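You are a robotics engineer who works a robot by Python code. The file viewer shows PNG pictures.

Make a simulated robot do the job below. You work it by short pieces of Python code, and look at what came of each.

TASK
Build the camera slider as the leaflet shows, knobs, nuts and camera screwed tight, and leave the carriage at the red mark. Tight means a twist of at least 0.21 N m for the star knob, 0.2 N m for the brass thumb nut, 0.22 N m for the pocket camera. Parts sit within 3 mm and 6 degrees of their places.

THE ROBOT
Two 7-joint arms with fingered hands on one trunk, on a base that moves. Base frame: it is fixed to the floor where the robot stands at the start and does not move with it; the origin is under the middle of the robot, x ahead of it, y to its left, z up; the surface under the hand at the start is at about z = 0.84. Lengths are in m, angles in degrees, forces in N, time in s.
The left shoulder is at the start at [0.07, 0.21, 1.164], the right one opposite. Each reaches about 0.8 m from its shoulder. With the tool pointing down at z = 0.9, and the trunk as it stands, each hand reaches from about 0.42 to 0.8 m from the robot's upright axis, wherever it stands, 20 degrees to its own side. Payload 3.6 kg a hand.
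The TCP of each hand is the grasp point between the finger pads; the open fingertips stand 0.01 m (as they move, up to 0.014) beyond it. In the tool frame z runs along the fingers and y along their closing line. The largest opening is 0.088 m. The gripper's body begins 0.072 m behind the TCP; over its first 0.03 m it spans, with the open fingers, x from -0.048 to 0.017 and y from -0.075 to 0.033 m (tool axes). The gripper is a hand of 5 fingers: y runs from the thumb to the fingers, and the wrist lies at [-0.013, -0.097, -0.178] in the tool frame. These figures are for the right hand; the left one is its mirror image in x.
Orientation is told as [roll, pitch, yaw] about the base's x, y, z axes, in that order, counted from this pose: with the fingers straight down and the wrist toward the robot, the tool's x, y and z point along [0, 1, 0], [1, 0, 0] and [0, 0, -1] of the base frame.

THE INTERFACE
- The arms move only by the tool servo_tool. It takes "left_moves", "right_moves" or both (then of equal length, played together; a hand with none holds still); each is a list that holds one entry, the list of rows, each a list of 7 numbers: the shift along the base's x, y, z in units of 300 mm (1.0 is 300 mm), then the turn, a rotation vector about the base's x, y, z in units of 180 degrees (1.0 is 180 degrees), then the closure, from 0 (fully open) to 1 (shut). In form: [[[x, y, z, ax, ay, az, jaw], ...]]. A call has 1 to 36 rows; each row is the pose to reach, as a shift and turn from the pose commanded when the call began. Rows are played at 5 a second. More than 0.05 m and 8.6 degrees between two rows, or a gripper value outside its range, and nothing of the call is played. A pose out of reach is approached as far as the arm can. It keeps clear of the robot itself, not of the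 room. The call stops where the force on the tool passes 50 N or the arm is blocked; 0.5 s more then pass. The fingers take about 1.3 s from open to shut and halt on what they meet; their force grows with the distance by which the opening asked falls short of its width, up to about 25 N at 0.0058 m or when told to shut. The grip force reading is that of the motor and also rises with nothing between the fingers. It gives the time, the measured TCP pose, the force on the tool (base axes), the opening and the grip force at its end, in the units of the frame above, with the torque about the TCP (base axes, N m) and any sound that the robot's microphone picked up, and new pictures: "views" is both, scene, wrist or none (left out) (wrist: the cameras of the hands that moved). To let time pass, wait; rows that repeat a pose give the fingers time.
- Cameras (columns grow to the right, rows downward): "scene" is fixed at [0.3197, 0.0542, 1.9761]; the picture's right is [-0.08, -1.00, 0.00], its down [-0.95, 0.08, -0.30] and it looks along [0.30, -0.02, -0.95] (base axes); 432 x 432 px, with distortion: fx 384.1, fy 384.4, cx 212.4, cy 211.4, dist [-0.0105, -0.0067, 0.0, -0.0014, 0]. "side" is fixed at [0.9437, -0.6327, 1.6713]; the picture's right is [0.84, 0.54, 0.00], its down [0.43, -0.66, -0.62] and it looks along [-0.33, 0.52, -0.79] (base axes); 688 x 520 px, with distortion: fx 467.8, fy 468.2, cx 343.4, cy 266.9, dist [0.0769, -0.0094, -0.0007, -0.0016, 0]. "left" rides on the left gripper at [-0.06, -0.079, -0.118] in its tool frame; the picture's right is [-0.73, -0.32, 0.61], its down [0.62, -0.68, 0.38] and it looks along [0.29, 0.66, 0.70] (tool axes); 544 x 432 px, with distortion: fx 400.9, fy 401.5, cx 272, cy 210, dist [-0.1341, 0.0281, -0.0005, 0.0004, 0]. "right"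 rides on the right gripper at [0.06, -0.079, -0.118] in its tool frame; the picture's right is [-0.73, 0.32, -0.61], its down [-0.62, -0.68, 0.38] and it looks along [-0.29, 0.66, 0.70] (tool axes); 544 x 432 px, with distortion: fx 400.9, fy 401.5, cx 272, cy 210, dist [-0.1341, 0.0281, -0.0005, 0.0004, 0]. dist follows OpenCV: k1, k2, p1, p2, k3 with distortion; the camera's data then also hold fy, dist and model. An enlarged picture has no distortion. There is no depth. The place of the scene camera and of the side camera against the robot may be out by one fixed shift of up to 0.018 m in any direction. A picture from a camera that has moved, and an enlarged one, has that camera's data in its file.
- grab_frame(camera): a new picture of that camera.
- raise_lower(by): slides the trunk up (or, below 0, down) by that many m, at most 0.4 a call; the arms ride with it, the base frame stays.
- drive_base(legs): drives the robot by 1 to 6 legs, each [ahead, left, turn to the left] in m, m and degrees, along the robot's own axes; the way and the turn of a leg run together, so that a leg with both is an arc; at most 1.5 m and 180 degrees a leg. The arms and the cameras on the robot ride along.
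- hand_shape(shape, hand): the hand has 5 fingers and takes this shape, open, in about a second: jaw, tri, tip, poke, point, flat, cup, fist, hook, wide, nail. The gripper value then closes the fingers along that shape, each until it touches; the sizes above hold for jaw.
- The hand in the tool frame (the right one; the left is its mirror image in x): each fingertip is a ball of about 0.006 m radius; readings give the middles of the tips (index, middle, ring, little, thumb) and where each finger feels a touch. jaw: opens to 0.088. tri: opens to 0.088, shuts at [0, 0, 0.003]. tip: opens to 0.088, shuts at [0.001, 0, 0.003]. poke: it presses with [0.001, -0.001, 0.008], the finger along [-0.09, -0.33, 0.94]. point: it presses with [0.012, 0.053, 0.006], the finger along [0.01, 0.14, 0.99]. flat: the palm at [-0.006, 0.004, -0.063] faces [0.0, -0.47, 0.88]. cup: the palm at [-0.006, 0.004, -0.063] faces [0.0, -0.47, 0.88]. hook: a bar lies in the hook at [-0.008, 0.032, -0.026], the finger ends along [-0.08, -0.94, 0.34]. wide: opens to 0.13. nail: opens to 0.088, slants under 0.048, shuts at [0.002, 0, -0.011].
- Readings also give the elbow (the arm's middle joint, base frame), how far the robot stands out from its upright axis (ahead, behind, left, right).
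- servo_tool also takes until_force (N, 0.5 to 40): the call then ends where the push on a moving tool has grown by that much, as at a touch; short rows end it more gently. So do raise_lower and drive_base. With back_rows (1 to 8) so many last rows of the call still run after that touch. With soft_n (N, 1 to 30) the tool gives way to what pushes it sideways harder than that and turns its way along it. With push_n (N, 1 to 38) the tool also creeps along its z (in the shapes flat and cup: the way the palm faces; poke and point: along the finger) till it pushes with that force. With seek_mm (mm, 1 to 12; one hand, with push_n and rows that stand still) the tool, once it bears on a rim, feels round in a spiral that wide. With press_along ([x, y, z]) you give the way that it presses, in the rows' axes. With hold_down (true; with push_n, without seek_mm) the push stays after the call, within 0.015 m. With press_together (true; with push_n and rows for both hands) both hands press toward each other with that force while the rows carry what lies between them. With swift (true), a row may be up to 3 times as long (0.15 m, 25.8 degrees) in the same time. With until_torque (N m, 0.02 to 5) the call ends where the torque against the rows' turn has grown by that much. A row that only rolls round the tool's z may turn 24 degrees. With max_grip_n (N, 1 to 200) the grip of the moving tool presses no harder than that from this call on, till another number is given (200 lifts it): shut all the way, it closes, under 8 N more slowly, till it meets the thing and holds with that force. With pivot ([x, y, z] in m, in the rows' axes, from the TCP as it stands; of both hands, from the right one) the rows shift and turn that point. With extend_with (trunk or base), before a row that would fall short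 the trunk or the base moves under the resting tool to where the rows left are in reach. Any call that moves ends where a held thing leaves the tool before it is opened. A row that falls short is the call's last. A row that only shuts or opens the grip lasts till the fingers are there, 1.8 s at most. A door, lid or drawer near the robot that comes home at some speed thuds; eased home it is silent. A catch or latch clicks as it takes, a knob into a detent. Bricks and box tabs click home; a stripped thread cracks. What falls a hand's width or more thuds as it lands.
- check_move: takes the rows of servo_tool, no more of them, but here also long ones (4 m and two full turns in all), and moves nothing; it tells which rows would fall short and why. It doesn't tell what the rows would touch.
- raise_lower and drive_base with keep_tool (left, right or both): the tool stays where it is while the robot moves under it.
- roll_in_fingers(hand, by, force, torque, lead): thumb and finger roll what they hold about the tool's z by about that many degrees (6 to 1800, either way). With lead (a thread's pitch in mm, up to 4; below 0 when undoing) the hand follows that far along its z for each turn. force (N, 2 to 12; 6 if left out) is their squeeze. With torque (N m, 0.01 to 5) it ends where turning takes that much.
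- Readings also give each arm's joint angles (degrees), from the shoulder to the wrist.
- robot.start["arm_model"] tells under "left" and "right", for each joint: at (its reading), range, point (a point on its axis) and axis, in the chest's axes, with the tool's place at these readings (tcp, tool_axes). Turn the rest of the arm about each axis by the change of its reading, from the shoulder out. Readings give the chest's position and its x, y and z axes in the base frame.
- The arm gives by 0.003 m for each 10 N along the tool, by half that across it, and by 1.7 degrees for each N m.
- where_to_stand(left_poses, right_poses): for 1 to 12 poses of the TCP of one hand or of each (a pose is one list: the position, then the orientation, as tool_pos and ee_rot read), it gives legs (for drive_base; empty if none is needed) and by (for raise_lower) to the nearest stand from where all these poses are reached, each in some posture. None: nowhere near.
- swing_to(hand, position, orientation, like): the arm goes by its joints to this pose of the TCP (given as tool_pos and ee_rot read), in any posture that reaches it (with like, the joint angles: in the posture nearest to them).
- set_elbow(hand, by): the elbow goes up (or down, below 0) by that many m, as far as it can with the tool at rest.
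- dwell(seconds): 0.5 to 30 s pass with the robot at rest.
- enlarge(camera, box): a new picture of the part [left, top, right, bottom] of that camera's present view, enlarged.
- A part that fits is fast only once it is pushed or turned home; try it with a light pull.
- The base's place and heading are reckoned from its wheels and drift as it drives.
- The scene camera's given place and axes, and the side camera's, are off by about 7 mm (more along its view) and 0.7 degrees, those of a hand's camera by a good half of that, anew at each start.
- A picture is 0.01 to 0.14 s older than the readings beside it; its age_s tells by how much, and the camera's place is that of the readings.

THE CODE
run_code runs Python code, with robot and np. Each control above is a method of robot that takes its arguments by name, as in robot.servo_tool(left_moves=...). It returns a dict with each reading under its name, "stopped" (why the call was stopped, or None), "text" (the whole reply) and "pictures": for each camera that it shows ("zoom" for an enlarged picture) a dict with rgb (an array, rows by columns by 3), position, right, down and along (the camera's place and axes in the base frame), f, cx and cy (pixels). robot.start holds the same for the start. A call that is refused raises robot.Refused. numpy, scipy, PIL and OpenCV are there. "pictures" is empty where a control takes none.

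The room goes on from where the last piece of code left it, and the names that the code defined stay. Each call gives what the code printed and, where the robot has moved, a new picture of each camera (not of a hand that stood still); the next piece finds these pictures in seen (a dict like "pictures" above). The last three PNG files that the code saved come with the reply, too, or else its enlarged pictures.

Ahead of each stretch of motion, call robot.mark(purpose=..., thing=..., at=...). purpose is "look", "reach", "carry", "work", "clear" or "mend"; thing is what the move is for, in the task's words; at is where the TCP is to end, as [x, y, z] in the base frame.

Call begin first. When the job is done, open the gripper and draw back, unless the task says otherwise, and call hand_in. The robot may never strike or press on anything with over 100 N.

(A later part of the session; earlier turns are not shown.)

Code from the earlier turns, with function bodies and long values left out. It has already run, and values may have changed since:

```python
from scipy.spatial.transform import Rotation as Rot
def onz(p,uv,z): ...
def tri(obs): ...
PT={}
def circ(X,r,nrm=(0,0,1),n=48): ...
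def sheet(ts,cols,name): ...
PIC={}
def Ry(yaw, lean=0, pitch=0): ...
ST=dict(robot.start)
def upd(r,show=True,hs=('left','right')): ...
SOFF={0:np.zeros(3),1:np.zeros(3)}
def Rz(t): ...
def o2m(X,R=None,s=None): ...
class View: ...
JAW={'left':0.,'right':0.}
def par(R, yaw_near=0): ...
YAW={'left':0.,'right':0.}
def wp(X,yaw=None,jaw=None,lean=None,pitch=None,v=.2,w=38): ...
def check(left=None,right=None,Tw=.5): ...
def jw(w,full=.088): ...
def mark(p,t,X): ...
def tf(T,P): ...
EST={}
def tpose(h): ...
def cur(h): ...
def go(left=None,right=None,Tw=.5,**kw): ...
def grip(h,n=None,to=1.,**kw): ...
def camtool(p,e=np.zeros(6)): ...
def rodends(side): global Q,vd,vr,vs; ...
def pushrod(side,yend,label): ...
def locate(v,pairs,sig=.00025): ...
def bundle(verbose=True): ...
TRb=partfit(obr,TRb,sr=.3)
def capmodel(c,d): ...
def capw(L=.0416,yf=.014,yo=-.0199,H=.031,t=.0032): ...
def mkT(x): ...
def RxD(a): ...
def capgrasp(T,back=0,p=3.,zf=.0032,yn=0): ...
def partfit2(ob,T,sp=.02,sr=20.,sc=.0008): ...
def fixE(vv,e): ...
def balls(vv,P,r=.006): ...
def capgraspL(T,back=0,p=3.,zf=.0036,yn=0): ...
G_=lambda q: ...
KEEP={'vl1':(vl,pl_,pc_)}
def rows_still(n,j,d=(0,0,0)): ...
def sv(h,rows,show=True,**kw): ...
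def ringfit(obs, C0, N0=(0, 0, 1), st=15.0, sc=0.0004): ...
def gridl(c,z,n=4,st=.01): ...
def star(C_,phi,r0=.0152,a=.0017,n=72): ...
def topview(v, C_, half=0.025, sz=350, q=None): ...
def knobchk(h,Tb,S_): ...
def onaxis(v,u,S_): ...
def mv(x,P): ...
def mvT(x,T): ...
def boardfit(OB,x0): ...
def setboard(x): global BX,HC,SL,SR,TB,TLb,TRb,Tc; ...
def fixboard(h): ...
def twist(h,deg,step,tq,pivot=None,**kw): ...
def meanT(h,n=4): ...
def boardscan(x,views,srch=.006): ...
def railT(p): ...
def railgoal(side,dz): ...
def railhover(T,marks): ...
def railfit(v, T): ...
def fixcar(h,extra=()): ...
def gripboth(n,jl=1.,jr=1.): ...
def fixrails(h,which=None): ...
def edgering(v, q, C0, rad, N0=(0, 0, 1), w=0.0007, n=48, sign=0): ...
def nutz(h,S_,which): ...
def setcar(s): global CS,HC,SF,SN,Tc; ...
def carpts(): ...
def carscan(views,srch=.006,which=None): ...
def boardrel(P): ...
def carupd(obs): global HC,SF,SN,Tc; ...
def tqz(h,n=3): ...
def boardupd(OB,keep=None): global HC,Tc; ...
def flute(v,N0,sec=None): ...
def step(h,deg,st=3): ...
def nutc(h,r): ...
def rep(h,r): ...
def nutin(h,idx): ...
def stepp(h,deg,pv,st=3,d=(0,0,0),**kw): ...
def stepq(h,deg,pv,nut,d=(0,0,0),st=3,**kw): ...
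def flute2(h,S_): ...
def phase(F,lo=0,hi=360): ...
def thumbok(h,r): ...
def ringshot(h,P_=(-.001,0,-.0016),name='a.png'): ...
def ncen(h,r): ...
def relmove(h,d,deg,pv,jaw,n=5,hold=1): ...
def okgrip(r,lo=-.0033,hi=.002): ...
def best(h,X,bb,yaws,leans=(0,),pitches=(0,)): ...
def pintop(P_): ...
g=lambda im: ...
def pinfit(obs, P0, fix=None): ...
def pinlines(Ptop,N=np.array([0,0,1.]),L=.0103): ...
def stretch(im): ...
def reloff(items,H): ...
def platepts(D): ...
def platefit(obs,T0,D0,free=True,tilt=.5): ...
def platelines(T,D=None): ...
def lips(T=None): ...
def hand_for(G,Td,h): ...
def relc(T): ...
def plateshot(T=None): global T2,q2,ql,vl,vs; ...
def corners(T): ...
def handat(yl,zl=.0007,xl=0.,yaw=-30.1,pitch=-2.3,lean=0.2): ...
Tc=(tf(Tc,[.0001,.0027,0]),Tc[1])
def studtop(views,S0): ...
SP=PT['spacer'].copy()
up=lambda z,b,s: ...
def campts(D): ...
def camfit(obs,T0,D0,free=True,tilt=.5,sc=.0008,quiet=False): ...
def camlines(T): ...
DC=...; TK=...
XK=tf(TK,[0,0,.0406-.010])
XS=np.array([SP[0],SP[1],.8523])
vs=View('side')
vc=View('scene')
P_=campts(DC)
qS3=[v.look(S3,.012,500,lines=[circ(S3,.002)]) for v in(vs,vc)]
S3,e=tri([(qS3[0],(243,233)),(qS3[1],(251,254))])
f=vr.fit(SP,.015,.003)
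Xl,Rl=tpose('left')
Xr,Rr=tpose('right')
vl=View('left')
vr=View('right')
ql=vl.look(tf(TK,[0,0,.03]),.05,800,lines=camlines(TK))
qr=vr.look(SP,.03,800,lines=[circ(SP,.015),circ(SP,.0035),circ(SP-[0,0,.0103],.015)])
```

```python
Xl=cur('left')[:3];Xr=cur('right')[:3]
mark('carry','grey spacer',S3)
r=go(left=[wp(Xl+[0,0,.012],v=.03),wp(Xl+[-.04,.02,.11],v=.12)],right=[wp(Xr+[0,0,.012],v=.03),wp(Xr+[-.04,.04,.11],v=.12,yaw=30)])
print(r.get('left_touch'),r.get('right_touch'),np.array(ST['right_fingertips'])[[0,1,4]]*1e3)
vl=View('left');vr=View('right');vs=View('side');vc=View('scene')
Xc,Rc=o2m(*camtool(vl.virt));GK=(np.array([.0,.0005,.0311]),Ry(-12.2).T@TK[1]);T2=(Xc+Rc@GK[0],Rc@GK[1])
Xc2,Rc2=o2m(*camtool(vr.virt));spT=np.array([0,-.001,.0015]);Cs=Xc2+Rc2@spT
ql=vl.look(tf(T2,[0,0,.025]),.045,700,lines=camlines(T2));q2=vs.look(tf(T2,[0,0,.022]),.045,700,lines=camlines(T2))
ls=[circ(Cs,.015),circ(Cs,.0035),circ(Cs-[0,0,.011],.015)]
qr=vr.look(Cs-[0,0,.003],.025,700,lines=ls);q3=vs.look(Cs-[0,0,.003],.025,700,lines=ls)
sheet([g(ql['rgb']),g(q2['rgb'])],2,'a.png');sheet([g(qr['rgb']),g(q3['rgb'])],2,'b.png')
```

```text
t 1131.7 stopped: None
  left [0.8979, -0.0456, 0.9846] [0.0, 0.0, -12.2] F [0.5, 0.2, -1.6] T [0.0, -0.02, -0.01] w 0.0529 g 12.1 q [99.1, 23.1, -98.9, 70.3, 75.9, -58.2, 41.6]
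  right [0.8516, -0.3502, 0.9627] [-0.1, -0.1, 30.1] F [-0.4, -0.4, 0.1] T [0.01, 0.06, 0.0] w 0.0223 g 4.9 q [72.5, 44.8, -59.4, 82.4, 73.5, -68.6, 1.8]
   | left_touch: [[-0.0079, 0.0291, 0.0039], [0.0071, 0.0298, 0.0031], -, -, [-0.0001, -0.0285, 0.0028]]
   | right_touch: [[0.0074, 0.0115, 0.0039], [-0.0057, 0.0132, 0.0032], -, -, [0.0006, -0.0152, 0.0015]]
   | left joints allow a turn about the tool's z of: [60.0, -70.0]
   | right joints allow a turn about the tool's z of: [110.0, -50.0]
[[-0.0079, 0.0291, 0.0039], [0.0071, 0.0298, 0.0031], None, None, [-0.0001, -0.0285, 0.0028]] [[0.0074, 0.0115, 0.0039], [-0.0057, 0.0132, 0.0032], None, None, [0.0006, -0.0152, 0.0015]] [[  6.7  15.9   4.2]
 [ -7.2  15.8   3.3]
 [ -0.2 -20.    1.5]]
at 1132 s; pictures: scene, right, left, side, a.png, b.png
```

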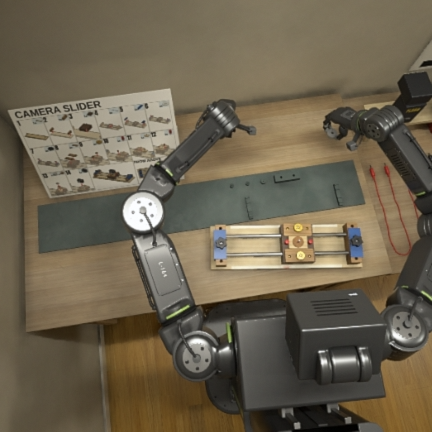

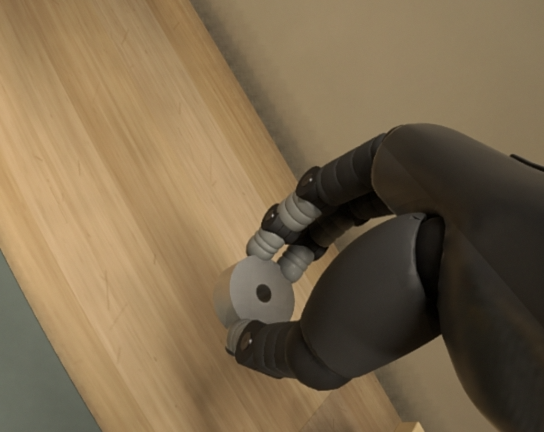

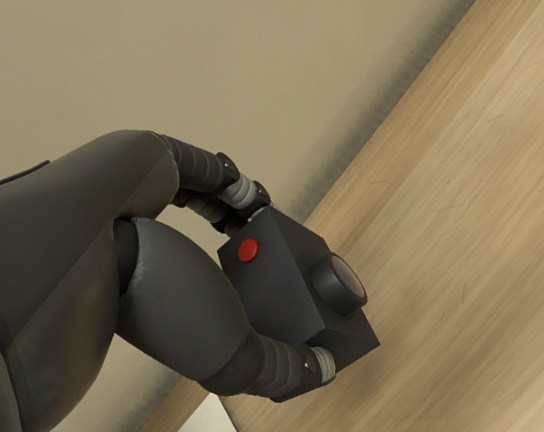

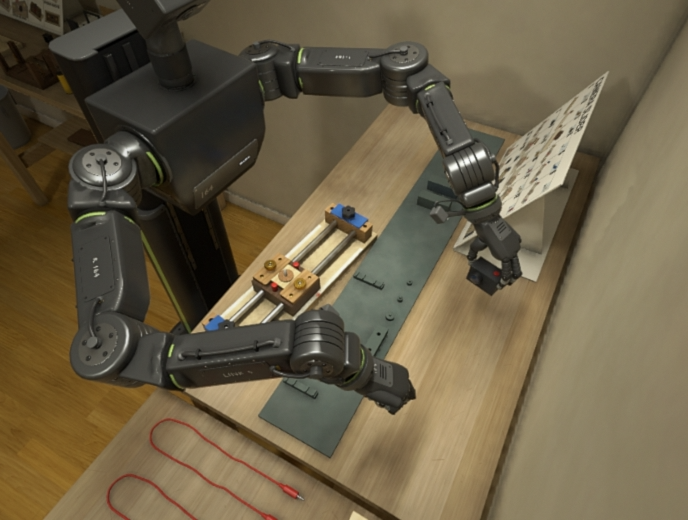

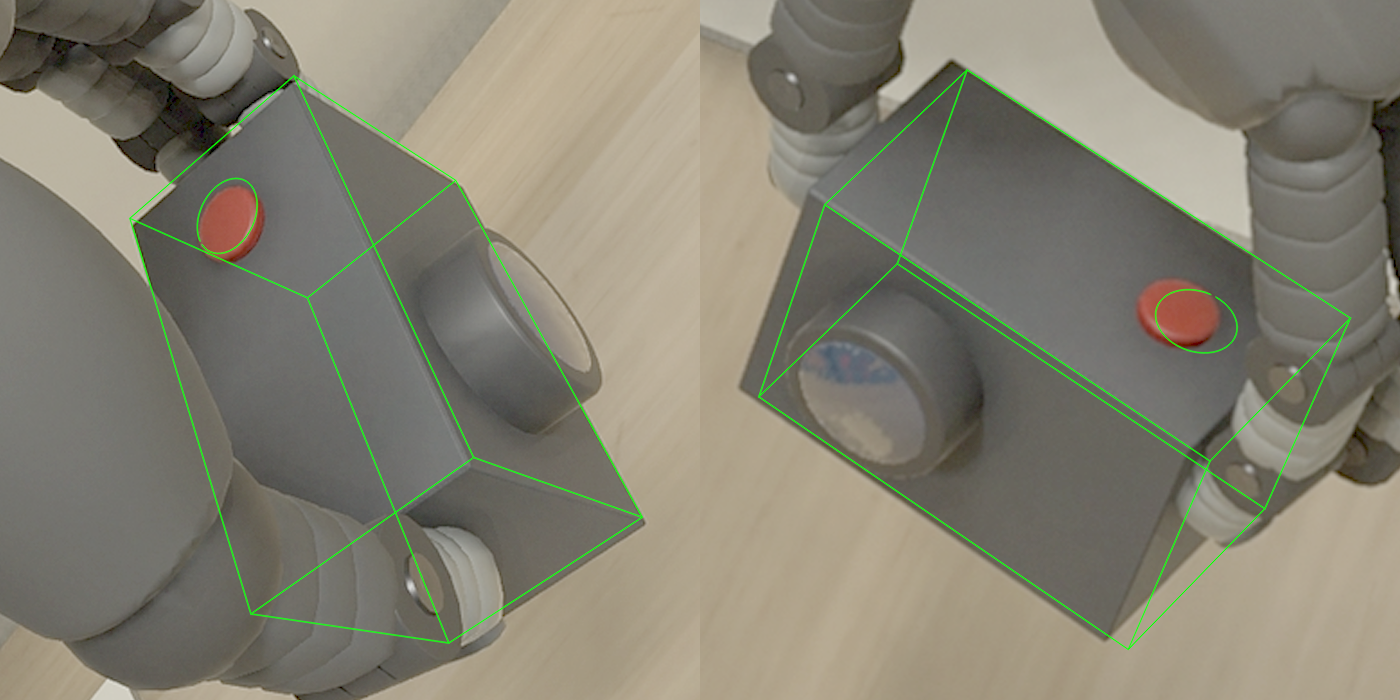

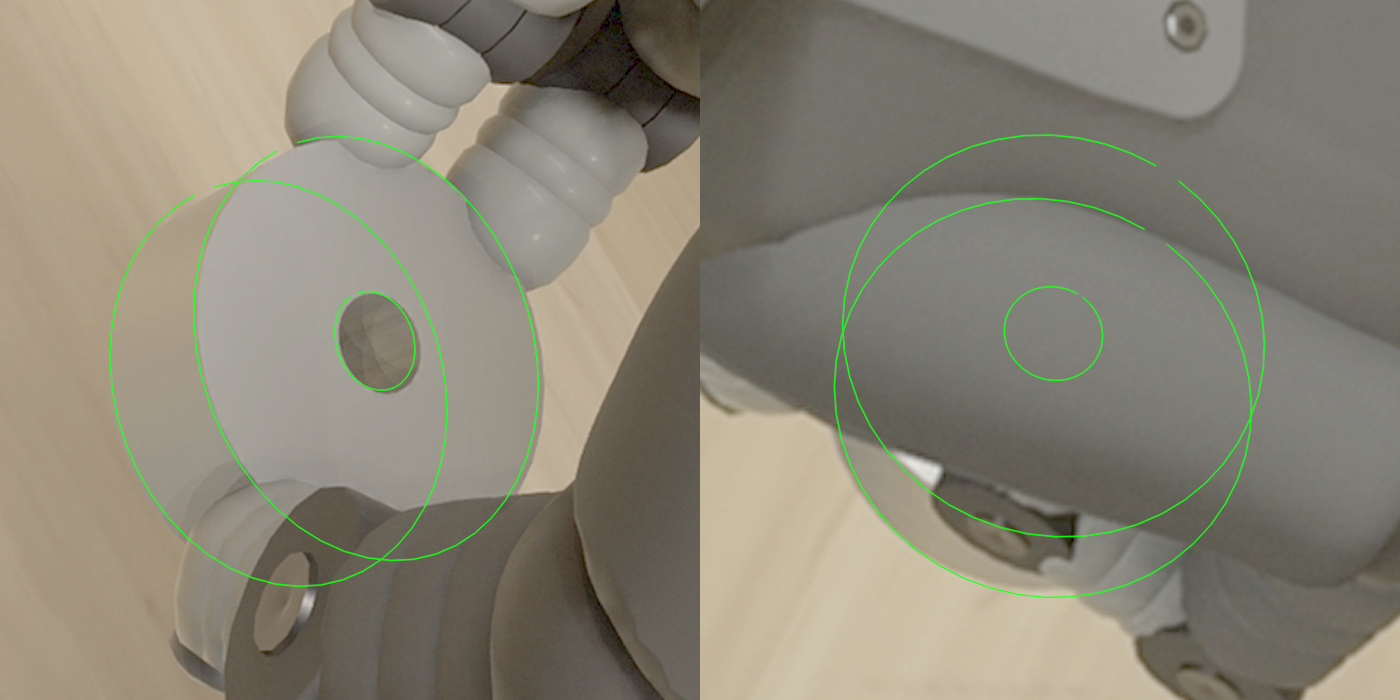

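```python
T2,_,sh=camfit([(vl,ql,dict(tFL=(133,226),tFR=(294,81),tNR=(472,462),bNR=(646,523),btn=(229,221))),(vs,q2,dict(tNL=(254,59),tNR=(108,193),bNR=(39,388),bFR=(407,641),btn=(478,311)))],T2,DC,False,tilt=3,sc=.002)
Xc=Xc+sh[0];GK=(Rc.T@(T2[0]-Xc),Rc.T@T2[1]);print(GK[0]*1e3,GK[1].round(3))
r=robot.drive_base(legs=[[-.085,-.075,0]]);upd(r);print(ST['robot x, y, heading'],ST['chest position'])
STAND=3;SOFF[3]=np.zeros(3)
vl=View('left');vr=View('right');vs=View('side');vc=View('scene')
Xc,Rc=o2m(*camtool(vl.virt));T2=(Xc+Rc@GK[0],Rc@GK[1])
q2=vs.look(tf(T2,[0,0,.022]),.045,700,lines=camlines(T2));q3=vc.look(tf(T2,[0,0,.022]),.045,700,lines=camlines(T2))
sheet([g(q2['rgb']),g(q3['rgb'])],2,'a.png')
for v in(vl,vr):
    for n,p in dict(h1=PT['pin1']-[0,0,.018],h2=PT['pin2']-[0,0,.018]).items():
        if v.inside(p,6): ff=v.fit(p,.0035,.005);print(v.cam,n,ff[1:3],(onz(v.c(),ff[0],p[2])-p)*1e3)
```

```text
camera [ 0.8961 -0.0455  0.9516] yaw -12.35 normal [0.01 0.01 1.  ] D [28.73 15.73 40.63 15.79] rms 0.15 cam [-1.8 -0.5  0.8  0.   0.  -0. ]
[-0.133  -0.3337 31.6113] [[-0.003  1.     0.014]
 [ 1.     0.003  0.006]
 [ 0.006  0.014 -1.   ]]
t 1133.6 stopped: None
  left [0.8127, -0.121, 0.9824] [0.0, -0.1, -12.3] F [-0.3, -0.5, -1.1] T [0.0, 0.0, -0.01] w 0.0529 g 12.0 q [99.0, 23.2, -98.9, 70.3, 75.8, -58.0, 41.6]
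  right [0.7677, -0.4222, 0.9637] [0.0, 0.0, 30.2] F [-0.6, -0.7, -0.5] T [0.0, 0.01, 0.02] w 0.0208 g 4.9 q [72.6, 44.8, -59.4, 82.4, 73.6, -68.7, 1.8]
   | left_touch: [[-0.0079, 0.0289, 0.0037], [0.0064, 0.0299, 0.0032], -, -, [-0.0002, -0.0279, 0.0031]]
   | right_touch: [[0.0067, 0.0117, 0.0032], [-0.0039, 0.013, 0.0036], -, -, [0.0006, -0.0149, 0.0027]]
[0.1342, -0.1993, -0.3] [0.1372, -0.1978, 1.1278]
right h1 (np.float64(0.0036333333333333335), np.float32(2.7091484)) [-0.8534 -3.4529  0.    ]
right h2 (np.float64(0.0036333333333333335), np.float32(2.8493226)) [-0.9116 -3.1792  0.    ]
at 1134 s; pictures: scene, right, left, side, a.png
```

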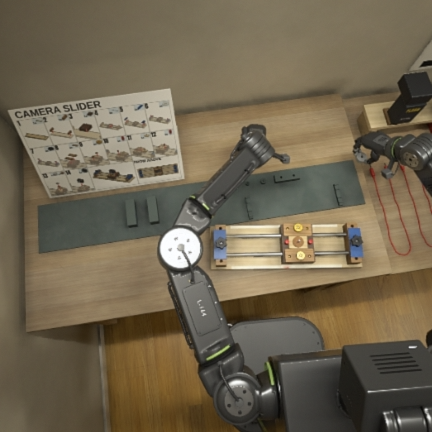

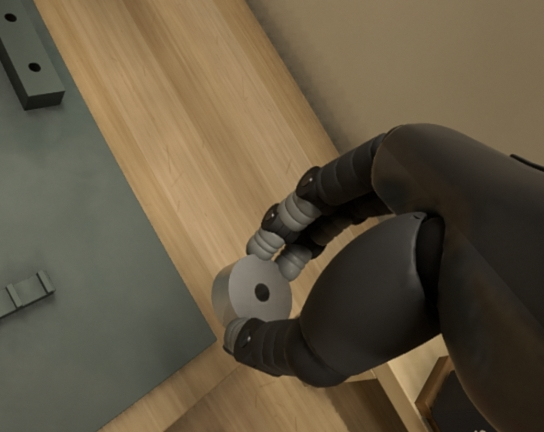

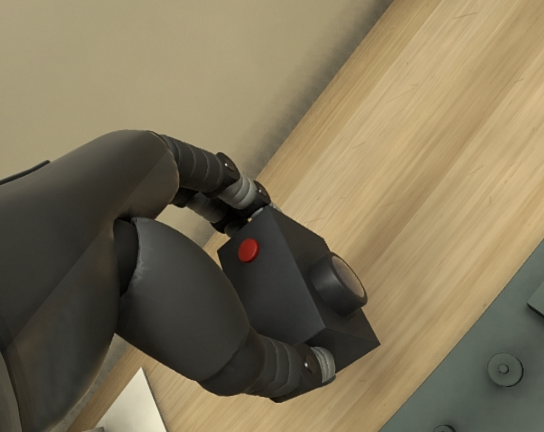

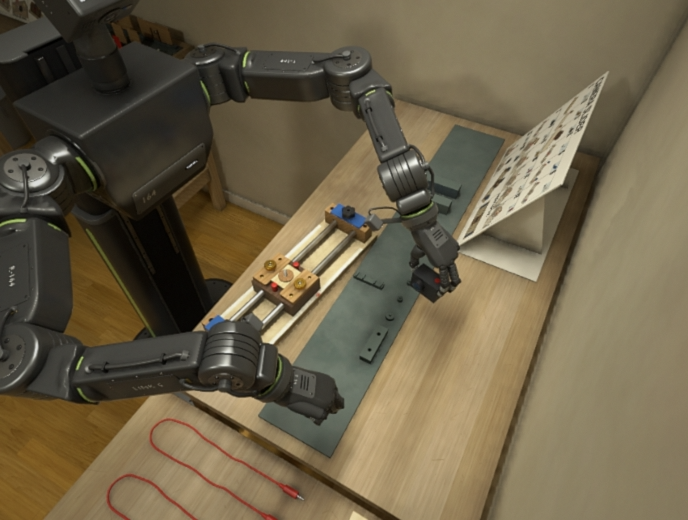

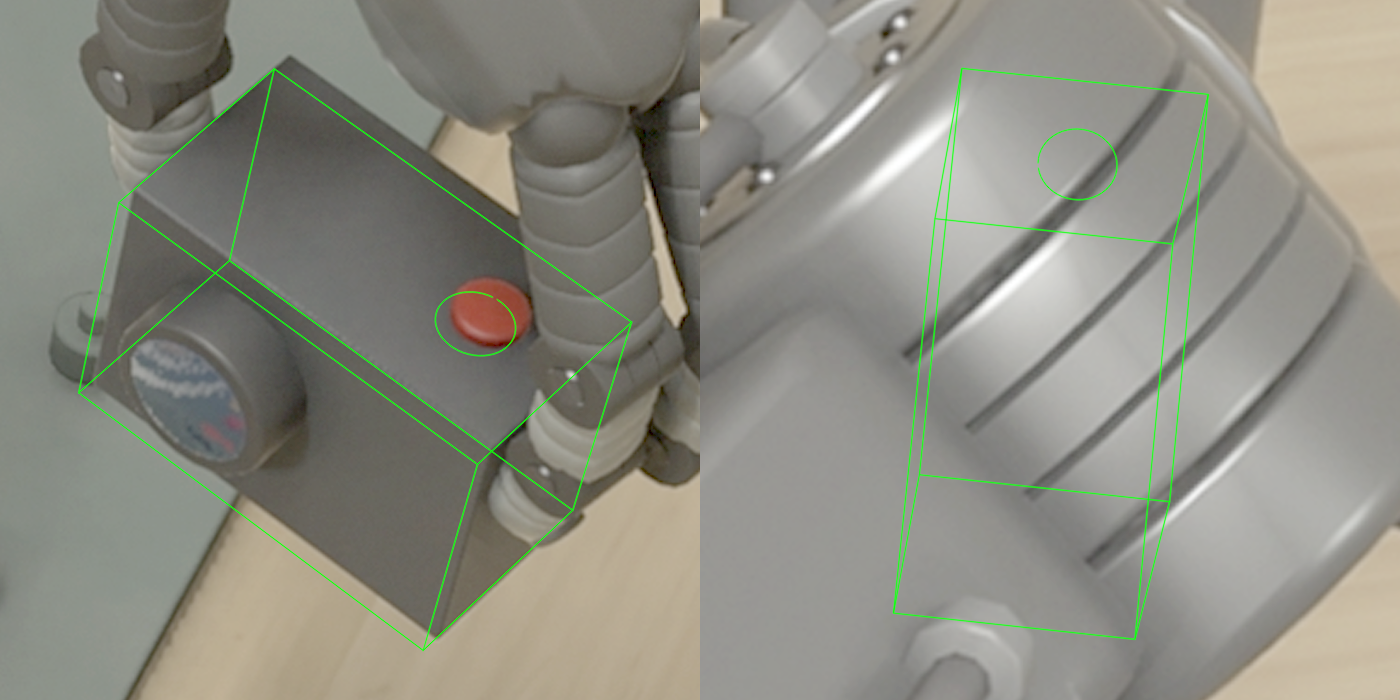

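```python
SOFF[3]=np.array([.0007,.0028,0.]);EST.clear()
spT=np.array([-.0002,-.0012,.0014]);SH=.011
yw=43
Xh=S3+[0,0,SH+.005]-Ry(yw)@spT
X=cur('right')[:3]
WRr=[wp([.66,-.33,.975],yaw=40),wp(Xh+[.012,-.012,.025],yaw=yw),wp(Xh+[0,0,.008],v=.06),wp(Xh,v=.03)]
WL=[wp([.74,-.03,1.0],yaw=-5,v=.08)]
check(left=WL,right=WRr)
r=go(left=WL,right=WRr)
print(r.get('right_touch'))
def carlocate(v,extra=()):
    cp=carpts();offs={2:[.0004,.0002,0],3:[-.0005,.0004,0],4:[0,.0004,0],5:[.0001,.0003,0]};lm=[]
    for i in offs:
        p=cp[i]+Tc[1]@offs[i]
        if v.inside(p,8):
            ff=v.fit(p,.0035,.003);print(' lm',i,round(ff[2],1),((onz(v.c(),ff[0],p[2])-p)*1e3).round(1))
            if ff[2]>2.4: lm.append((p,ff[0]))
    locate(v,lm+list(extra))
vr=View('right');vs=View('side');vl=View('left');carlocate(vr)
Xc,Rc=o2m(*camtool(vr.virt,PIC[vr.key]));Cs=Xc+Rc@spT;print('spacer local',((Cs-Tc[0])@Tc[1]*1e3).round(1))
ls=[circ(Cs,.015),circ(Cs,.0035),circ(Cs-[0,0,SH],.015),circ(S3,.002),circ(S3-[0,0,.0175],.003)]
qs=[v.look(Cs-[0,0,.012],.028,800,lines=ls) for v in(vr,vs)]
sheet([g(q['rgb']) for q in qs],2,'a.png')
```

```text
14 rows: every row is in reach
left fingertips at the last pose, as now bent (base frame): [[0.771, -0.043, 0.996], [0.773, -0.028, 0.997], [0.737, -0.011, 1.055], [0.738, -0.001, 1.059], [0.707, -0.03, 0.997]]
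right fingertips at the last pose, as now bent (base frame): [[0.552, -0.198, 0.941], [0.562, -0.207, 0.941], [0.556, -0.232, 0.999], [0.562, -0.24, 1.003], [0.531, -0.227, 0.942]]
t 1137.6 stopped: None
  left [0.7379, -0.0322, 1.0005] [0.0, 0.0, -5.1] F [0.8, -0.1, -1.0] T [0.01, -0.01, -0.04] w 0.0529 g 12.2 q [105.0, 43.7, -100.8, 96.9, 71.3, -64.4, 54.4]
  right [0.5455, -0.2131, 0.9453] [-0.1, -0.1, 43.0] F [-0.4, -0.6, -0.4] T [0.04, -0.02, 0.0] w 0.0216 g 5.1 q [84.6, 39.2, -85.0, 131.0, 59.0, -69.9, 52.6]
   | left_touch: [[-0.0076, 0.0288, 0.004], [0.0076, 0.03, 0.0033], -, -, [0.0004, -0.0277, 0.003]]
   | right_touch: [[0.0072, 0.012, 0.0044], [-0.0048, 0.013, 0.0031], -, -, [0.0014, -0.0146, 0.0027]]
   | left joints allow a turn about the tool's z of: [90.0, -80.0]
   | right joints allow a turn about the tool's z of: [140.0, -130.0]
[[0.0072, 0.012, 0.0044], [-0.0048, 0.013, 0.0031], None, None, [0.0014, -0.0146, 0.0027]]
 lm 2 1.6 [3.7 2.8 0. ]
 lm 3 1.0 [5.4 1.5 0. ]
 lm 4 3.0 [-0.6  0.1  0. ]
 lm 5 3.0 [-0.6  0.1  0. ]
res mm [[0.03, -0.02], [0.01, 0.02]]
right true-read [-1.2 -1.3 -0.8] true [ 0.545  -0.2116  0.9445]
spacer local [-1.  -0.1 46. ]
at 1138 s; pictures: scene, right, left, side, a.png
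```

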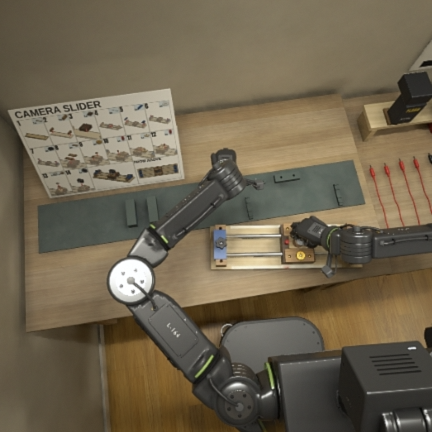

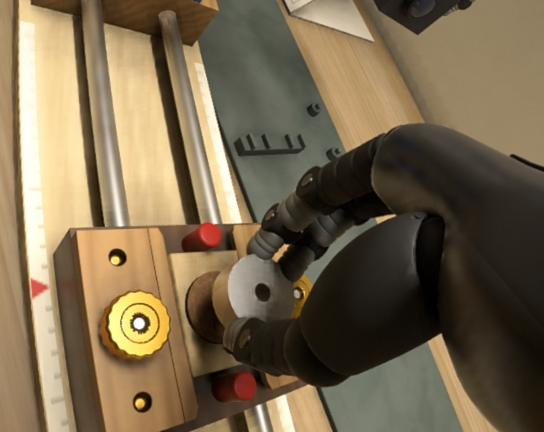

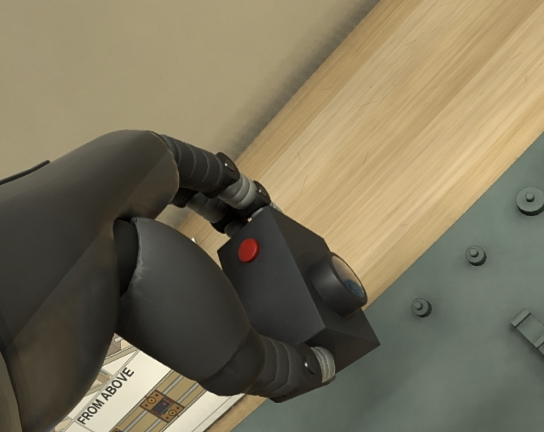

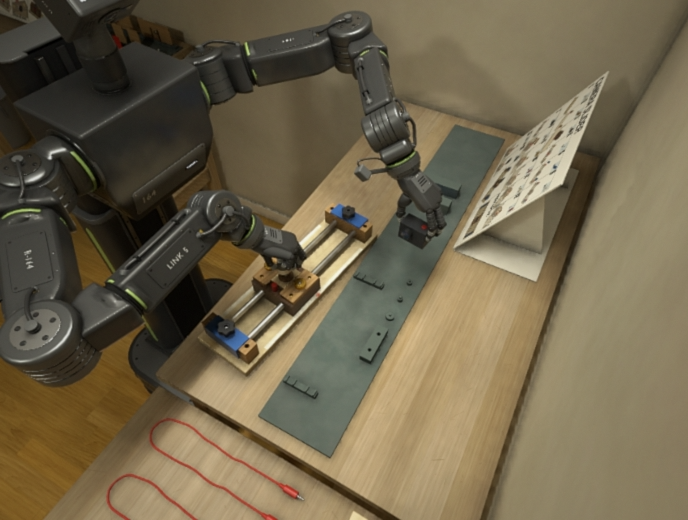

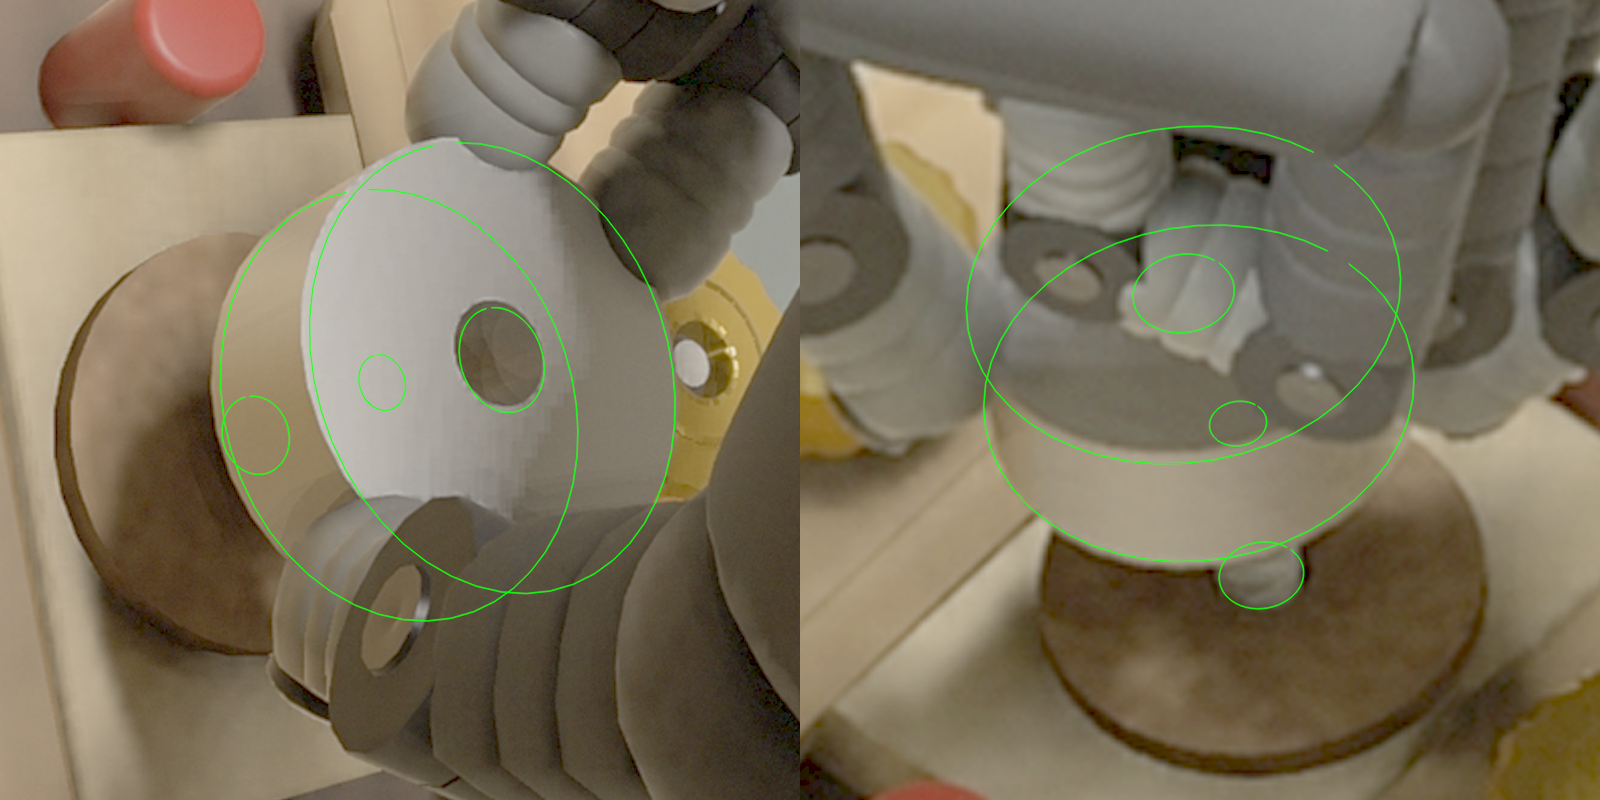

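```python
for Hh in(.011,.012,.013):
    Cs2,Ns,sh=ringfit([(vr,qs[0],.015,0,[(440,138),(380,160),(330,215),(303,300),(310,400),(355,490),(670,340),(672,440),(655,497)]),(vr,qs[0],.0035,0,[(454,345),(490,300),(543,350),(510,410)]),(vr,qs[0],.015,-Hh,[(211,360),(222,290),(255,235),(225,450),(280,545)]),
    (vs,qs[1],.015,0,[(250,430),(350,450),(450,447)]),(vs,qs[1],.015,-Hh,[(196,445),(250,525),(330,561),(400,568),(480,555),(560,510)])],Cs,st=4,sc=.0004)
    print(Hh,'top local',((Cs2-Tc[0])@Tc[1]*1e3).round(1),'bottom local',((Cs2-Ns*Hh-Tc[0])@Tc[1]*1e3).round(1))
print(((S3-Tc[0])@Tc[1]*1e3).round(1))
```

```text
ring [ 0.5448 -0.2122  0.9426] tilt deg [-2.5 -1.5] rms 0.31 cam [ 0.7 -0.2 -0.4]
0.011 top local [-0.5  0.3 45.6] bottom local [-0.2 -0.2 34.6]
ring [ 0.5445 -0.212   0.9429] tilt deg [-0.7 -1.9] rms 0.19 cam [ 0.1 -0.  -0.1]
0.012 top local [-0.9  0.4 45.9] bottom local [-0.5  0.3 33.9]
ring [ 0.5441 -0.2119  0.9432] tilt deg [ 1.1 -2.4] rms 0.26 cam [-0.5  0.1  0.3]
0.013 top local [-1.2  0.5 46.2] bottom local [-0.7  0.7 33.2]
[ 0.4  1.7 30.6]
at 1138 s; pictures: none, as the robot has not moved
```

```python
SH=.012
X,R=tpose('right');Bt=tf(Tc,[-.0005,.0003,.0339])
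Q=Rot.from_rotvec(np.radians([.5,1.5,0])).as_matrix();Rn=Q@R;p=par(Rn,YAW['right'])
Bn=S3+[0,0,.002];Xn=Bn+Q@(X-Bt);print(X,Xn,p)
r=go(right=[wp(Xn,yaw=p[0],lean=p[1],pitch=p[2],v=.005,w=5),wp(Xn+[0,0,-.0205],v=.012)],until_force=3)
print(cur('right'),'down',(Xn[2]-cur('right')[2])*1e3,r.get('right_touch'))
vr=View('right');vs=View('side')
Cs=S3+[0,0,-.0057]
ls=[circ(Cs,.015),circ(Cs-[0,0,SH],.015),circ(S3,.002)]
qs=[v.look(Cs-[0,0,.003],.028,800,lines=ls) for v in(vr,vs)]
sheet([g(q['rgb']) for q in qs],2,'a.png')
```

```text
[ 0.545  -0.2116  0.9445] [ 0.5464 -0.2103  0.9432] [42.9136  1.2878  0.72  ]
t 1140.9 stopped: None
  right [0.5447, -0.2127, 0.9235] [1.5, 0.8, 43.1] F [0.5, 0.6, 2.1] T [0.0, -0.01, 0.01] w 0.0224 g 4.3 q [81.7, 39.3, -86.2, 129.7, 57.2, -67.8, 52.0]
   | left_touch: [[-0.0073, 0.0293, 0.0027], [0.0071, 0.0286, 0.0031], -, -, [0.001, -0.029, 0.0024]]
   | right_touch: [[0.0072, 0.0119, 0.0033], [-0.0045, 0.0133, 0.0033], -, -, [0.0003, -0.0154, 0.0023]]
   | right joints allow a turn about the tool's z of: [150.0, -140.0]
[ 0.5459 -0.2101  0.9231 43.1     1.5     0.8     1.    ] down 20.07971380131557 [[0.0072, 0.0119, 0.0033], [-0.0045, 0.0133, 0.0033], None, None, [0.0003, -0.0154, 0.0023]]
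at 1141 s; pictures: scene, right, side, a.png
```

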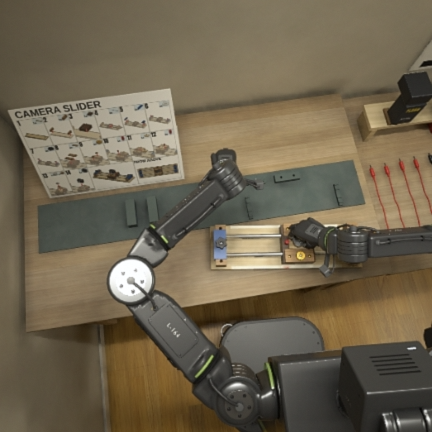

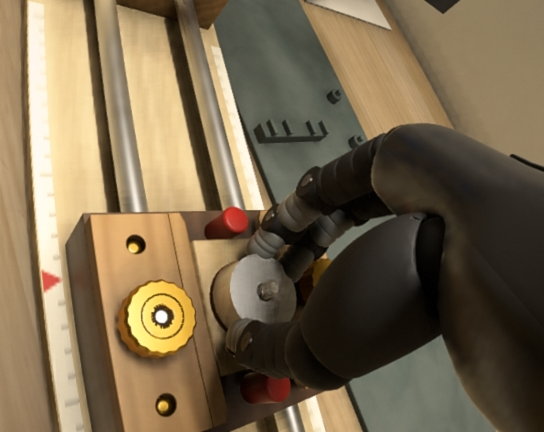

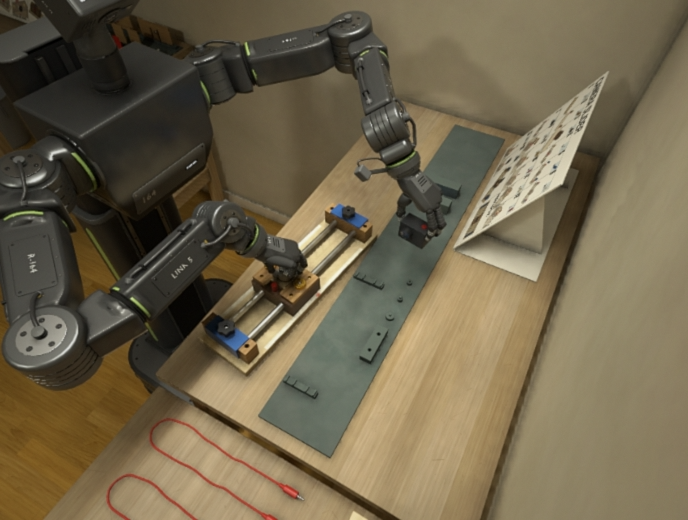

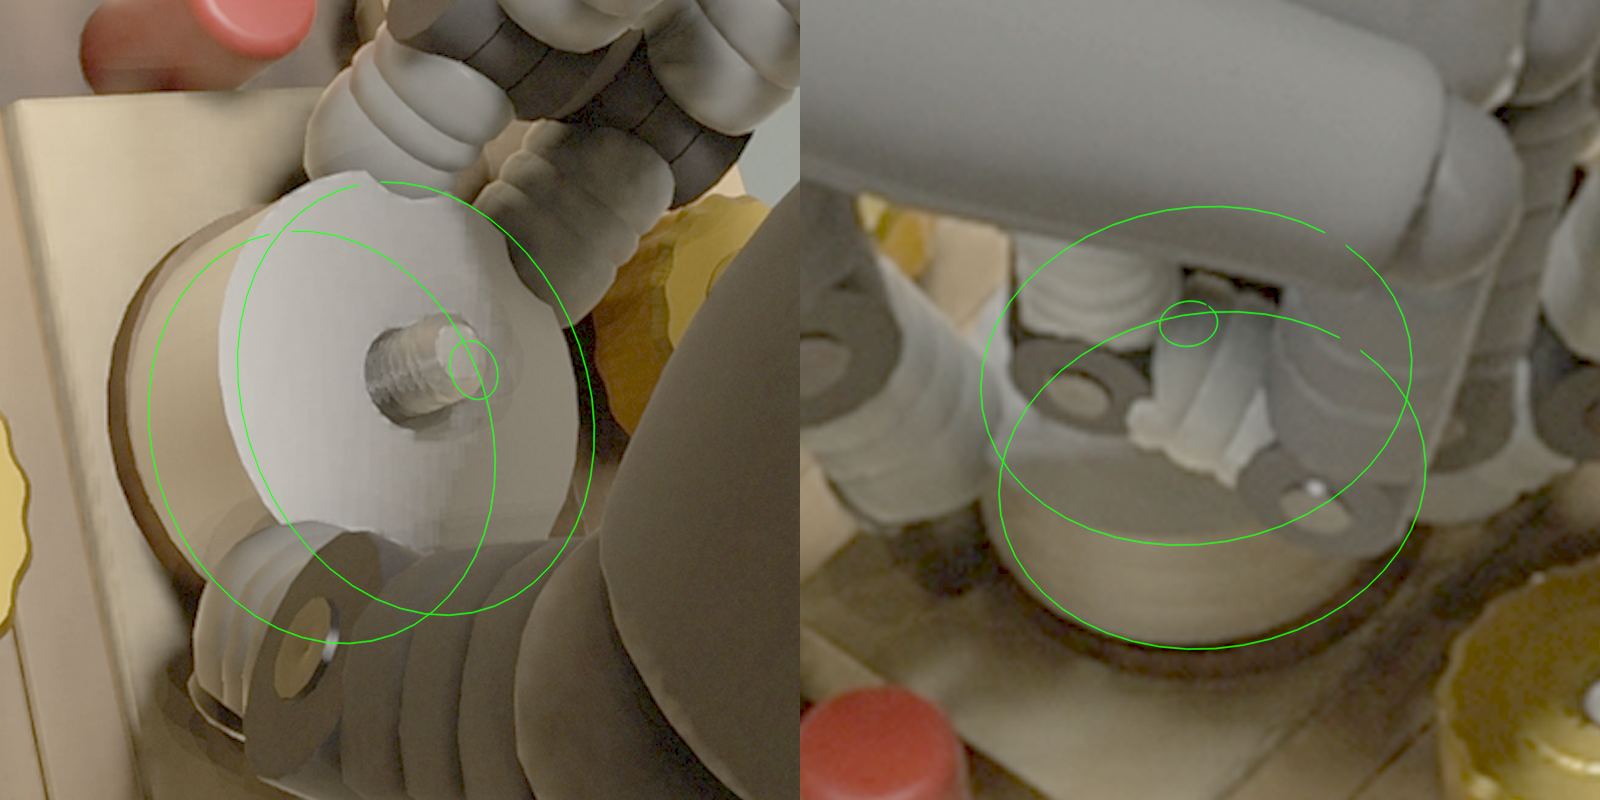

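```python
X=cur('right')[:3];JAW['right']=jw(.0225)
WP=np.array([.585,-.43,.99])
mark('clear','grey spacer',WP)
r=go(right=[wp(X+[0,0,.0003],jaw=jw(.034),v=.01),wp(X+[0,0,.03],jaw=jw(.037),v=.06),wp(X+[.01,-.06,.06],yaw=55,lean=0,pitch=0),wp(WP,yaw=92)])
vr=View('right');vs=View('side');vc=View('scene')
print(carscan((vs,vc,vr),.003,which=(2,3,4,5)))
qs=[v.look(S3-[0,0,.005],.022,600,lines=[circ(S3,.002),circ(S3-[0,0,.0057],.015)]) for v in(vs,vc,vr)]
sheet([g(q['rgb']) for q in qs],3,'a.png')
```

```text
t 1144.5 stopped: None
  right [0.5847, -0.4339, 0.9893] [0.1, -0.3, 91.9] F [0.5, 0.5, -0.3] T [-0.01, -0.01, -0.01] w 0.0362 g 0.0 q [82.3, 66.1, -73.9, 103.6, 119.6, -77.8, -56.0]
   | left_touch: [[-0.0072, 0.0294, 0.0025], [0.0079, 0.0298, 0.0042], -, -, [0.0006, -0.0285, 0.0024]]
   | right joints allow a turn about the tool's z of: [170.0, -40.0]
[('side', 2, array([ 0.6, -0. ]), np.float32(3.2)), ('side', 3, array([-0.5,  0.2]), np.float32(3.2)), ('side', 4, array([0. , 0.2]), np.float32(3.2)), ('side', 5, array([0.1, 0.1]), np.float32(3.3)), ('scene', 2, array([0.1, 0.5]), np.float32(3.3)), ('scene', 3, array([-0.7,  0.6]), np.float32(3.8)), ('scene', 4, array([-0.2,  0.6]), np.float32(3.7)), ('scene', 5, array([-0.1,  0.4]), np.float32(3.8)), ('right', 2, array([-1.8, -6.3]), np.float32(1.2)), ('right', 3, array([0. , 1.3]), np.float32(3.1)), ('right', 4, array([0.3, 1.3]), np.float32(3.1)), ('right', 5, array([0.5, 2. ]), np.float32(1.3))]
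at 1145 s; pictures: scene, right, side, c.png, a.png
```

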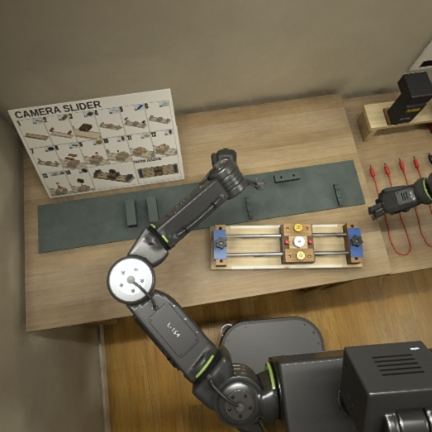

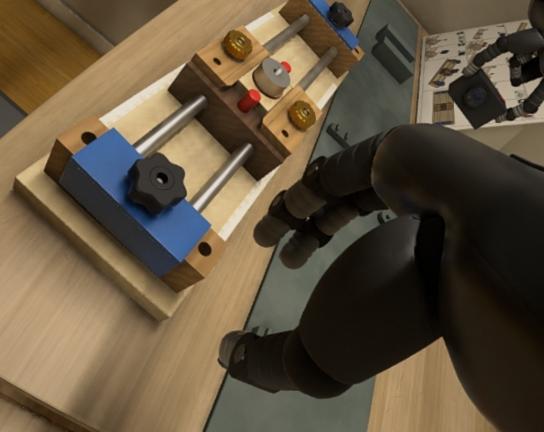

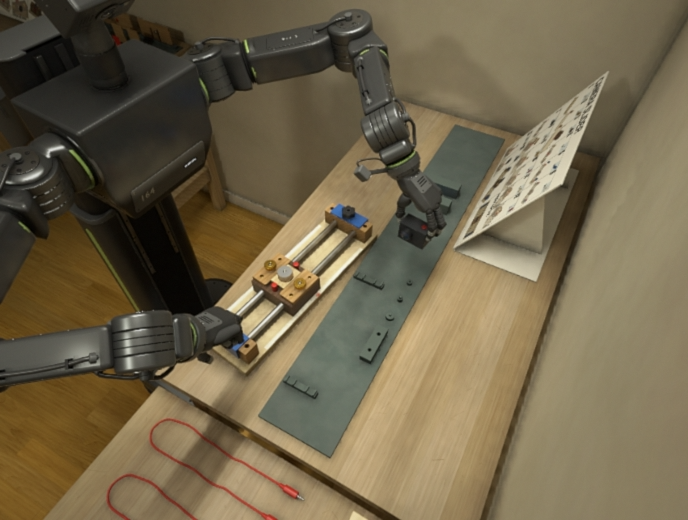

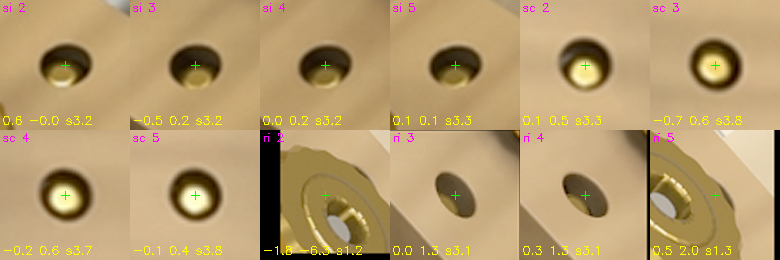

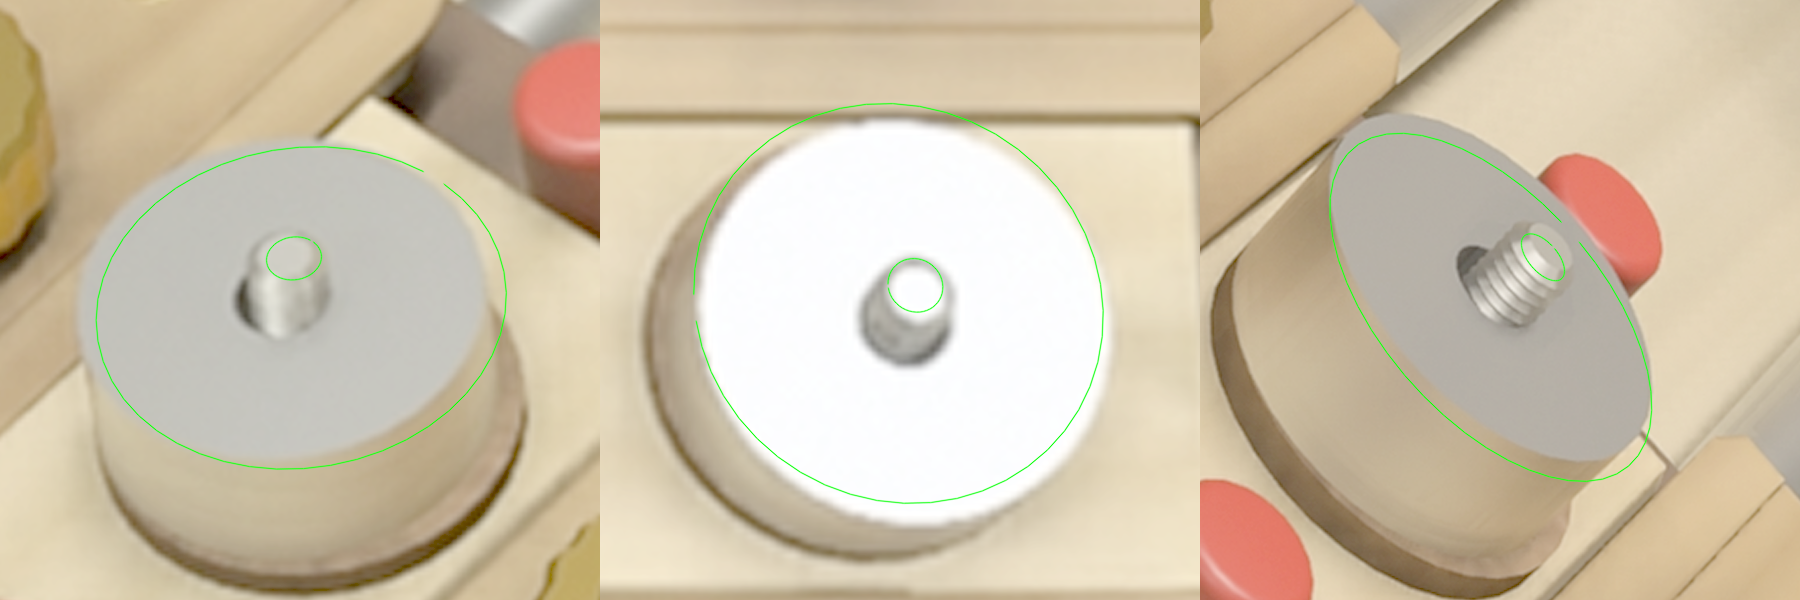

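```python
cp=carpts()
locate(vr,[(p,vr.fit(p,r_,.003)[0]) for p,r_ in((cp[3]+Tc[1]@[-.0006,.0004,0],.0035),(cp[4]+Tc[1]@[-.0001,.0004,0],.0035),(tf(TRb,[-.047,0,0]),.0045),(tf(TRb,[.047,0,0]),.0045))])
S3,e=tri([(vs.c(),vs.tov(qs[0],(289,256))),(vc.c(),vc.tov(qs[1],(316,290))),(vr.c(),vr.tov(qs[2],(345,249)))]);print('stud top',S3,e,((S3-Tc[0])@Tc[1]*1e3).round(1))
Sp,e=tri([(vs.c(),vs.tov(qs[0],(282,299))),(vc.c(),vc.tov(qs[1],(306,322))),(vr.c(),vr.tov(qs[2],(291,285)))]);print('spacer top',Sp,e,((Sp-Tc[0])@Tc[1]*1e3).round(1))
PICR=PIC[vr.key].copy()
for y0 in(40,33,25):
    Td=(S3+[0,0,.004],Rz(np.radians(y0)));Xh,oh=hand_for(GK,Td,'left');print(Xh,oh)
    W=[wp([.62,-.15,1.0],yaw=y0-10),wp(Xh+[0,0,.02],**oh),wp(Xh),wp(Xh,yaw=y0-180)]
    check(left=W)
```

```text
res mm [[-0.07, -0.19], [0.01, -0.2], [0.1, 0.37], [-0.09, 0.17]]
right true-read [ 0.3  0.5 -0.6] true [ 0.5857 -0.4306  0.9887]
stud top [ 0.5453 -0.2108  0.9275] [0.05, 0.11, 0.14] [-0.1  1.7 30.5]
spacer top [ 0.5443 -0.211   0.9222] [0.16, 0.06, 0.14] [-1.1  1.3 25.2]
[ 0.5457 -0.2109  0.9631] {'yaw': np.float64(40.17624558439917), 'lean': np.float64(0.822093306243159), 'pitch': np.float64(-0.34664845583270837)}
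34 rows: every row is in reach
left fingertips at the last pose, as now bent (base frame): [[0.516, -0.229, 0.96], [0.525, -0.241, 0.959], [0.562, -0.226, 1.018], [0.568, -0.234, 1.022], [0.571, -0.192, 0.96]]
[ 0.5456 -0.211   0.9631] {'yaw': np.float64(33.176245584383), 'lean': np.float64(0.8220933062427971), 'pitch': np.float64(-0.3466484558325359)}
34 rows: every row is in reach
left fingertips at the last pose, as now bent (base frame): [[0.514, -0.226, 0.96], [0.522, -0.238, 0.959], [0.56, -0.228, 1.018], [0.566, -0.236, 1.022], [0.573, -0.195, 0.96]]
[ 0.5456 -0.211   0.9631] {'yaw': np.float64(25.176245584333824), 'lean': np.float64(0.8220933062432135), 'pitch': np.float64(-0.3466484558322907)}
34 rows: every row is in reach
left fingertips at the last pose, as now bent (base frame): [[0.513, -0.221, 0.96], [0.519, -0.235, 0.959], [0.558, -0.23, 1.018], [0.562, -0.239, 1.022], [0.575, -0.199, 0.96]]
at 1145 s; pictures: scene, side, 2467_zoom.png, 2468_zoom.png
```

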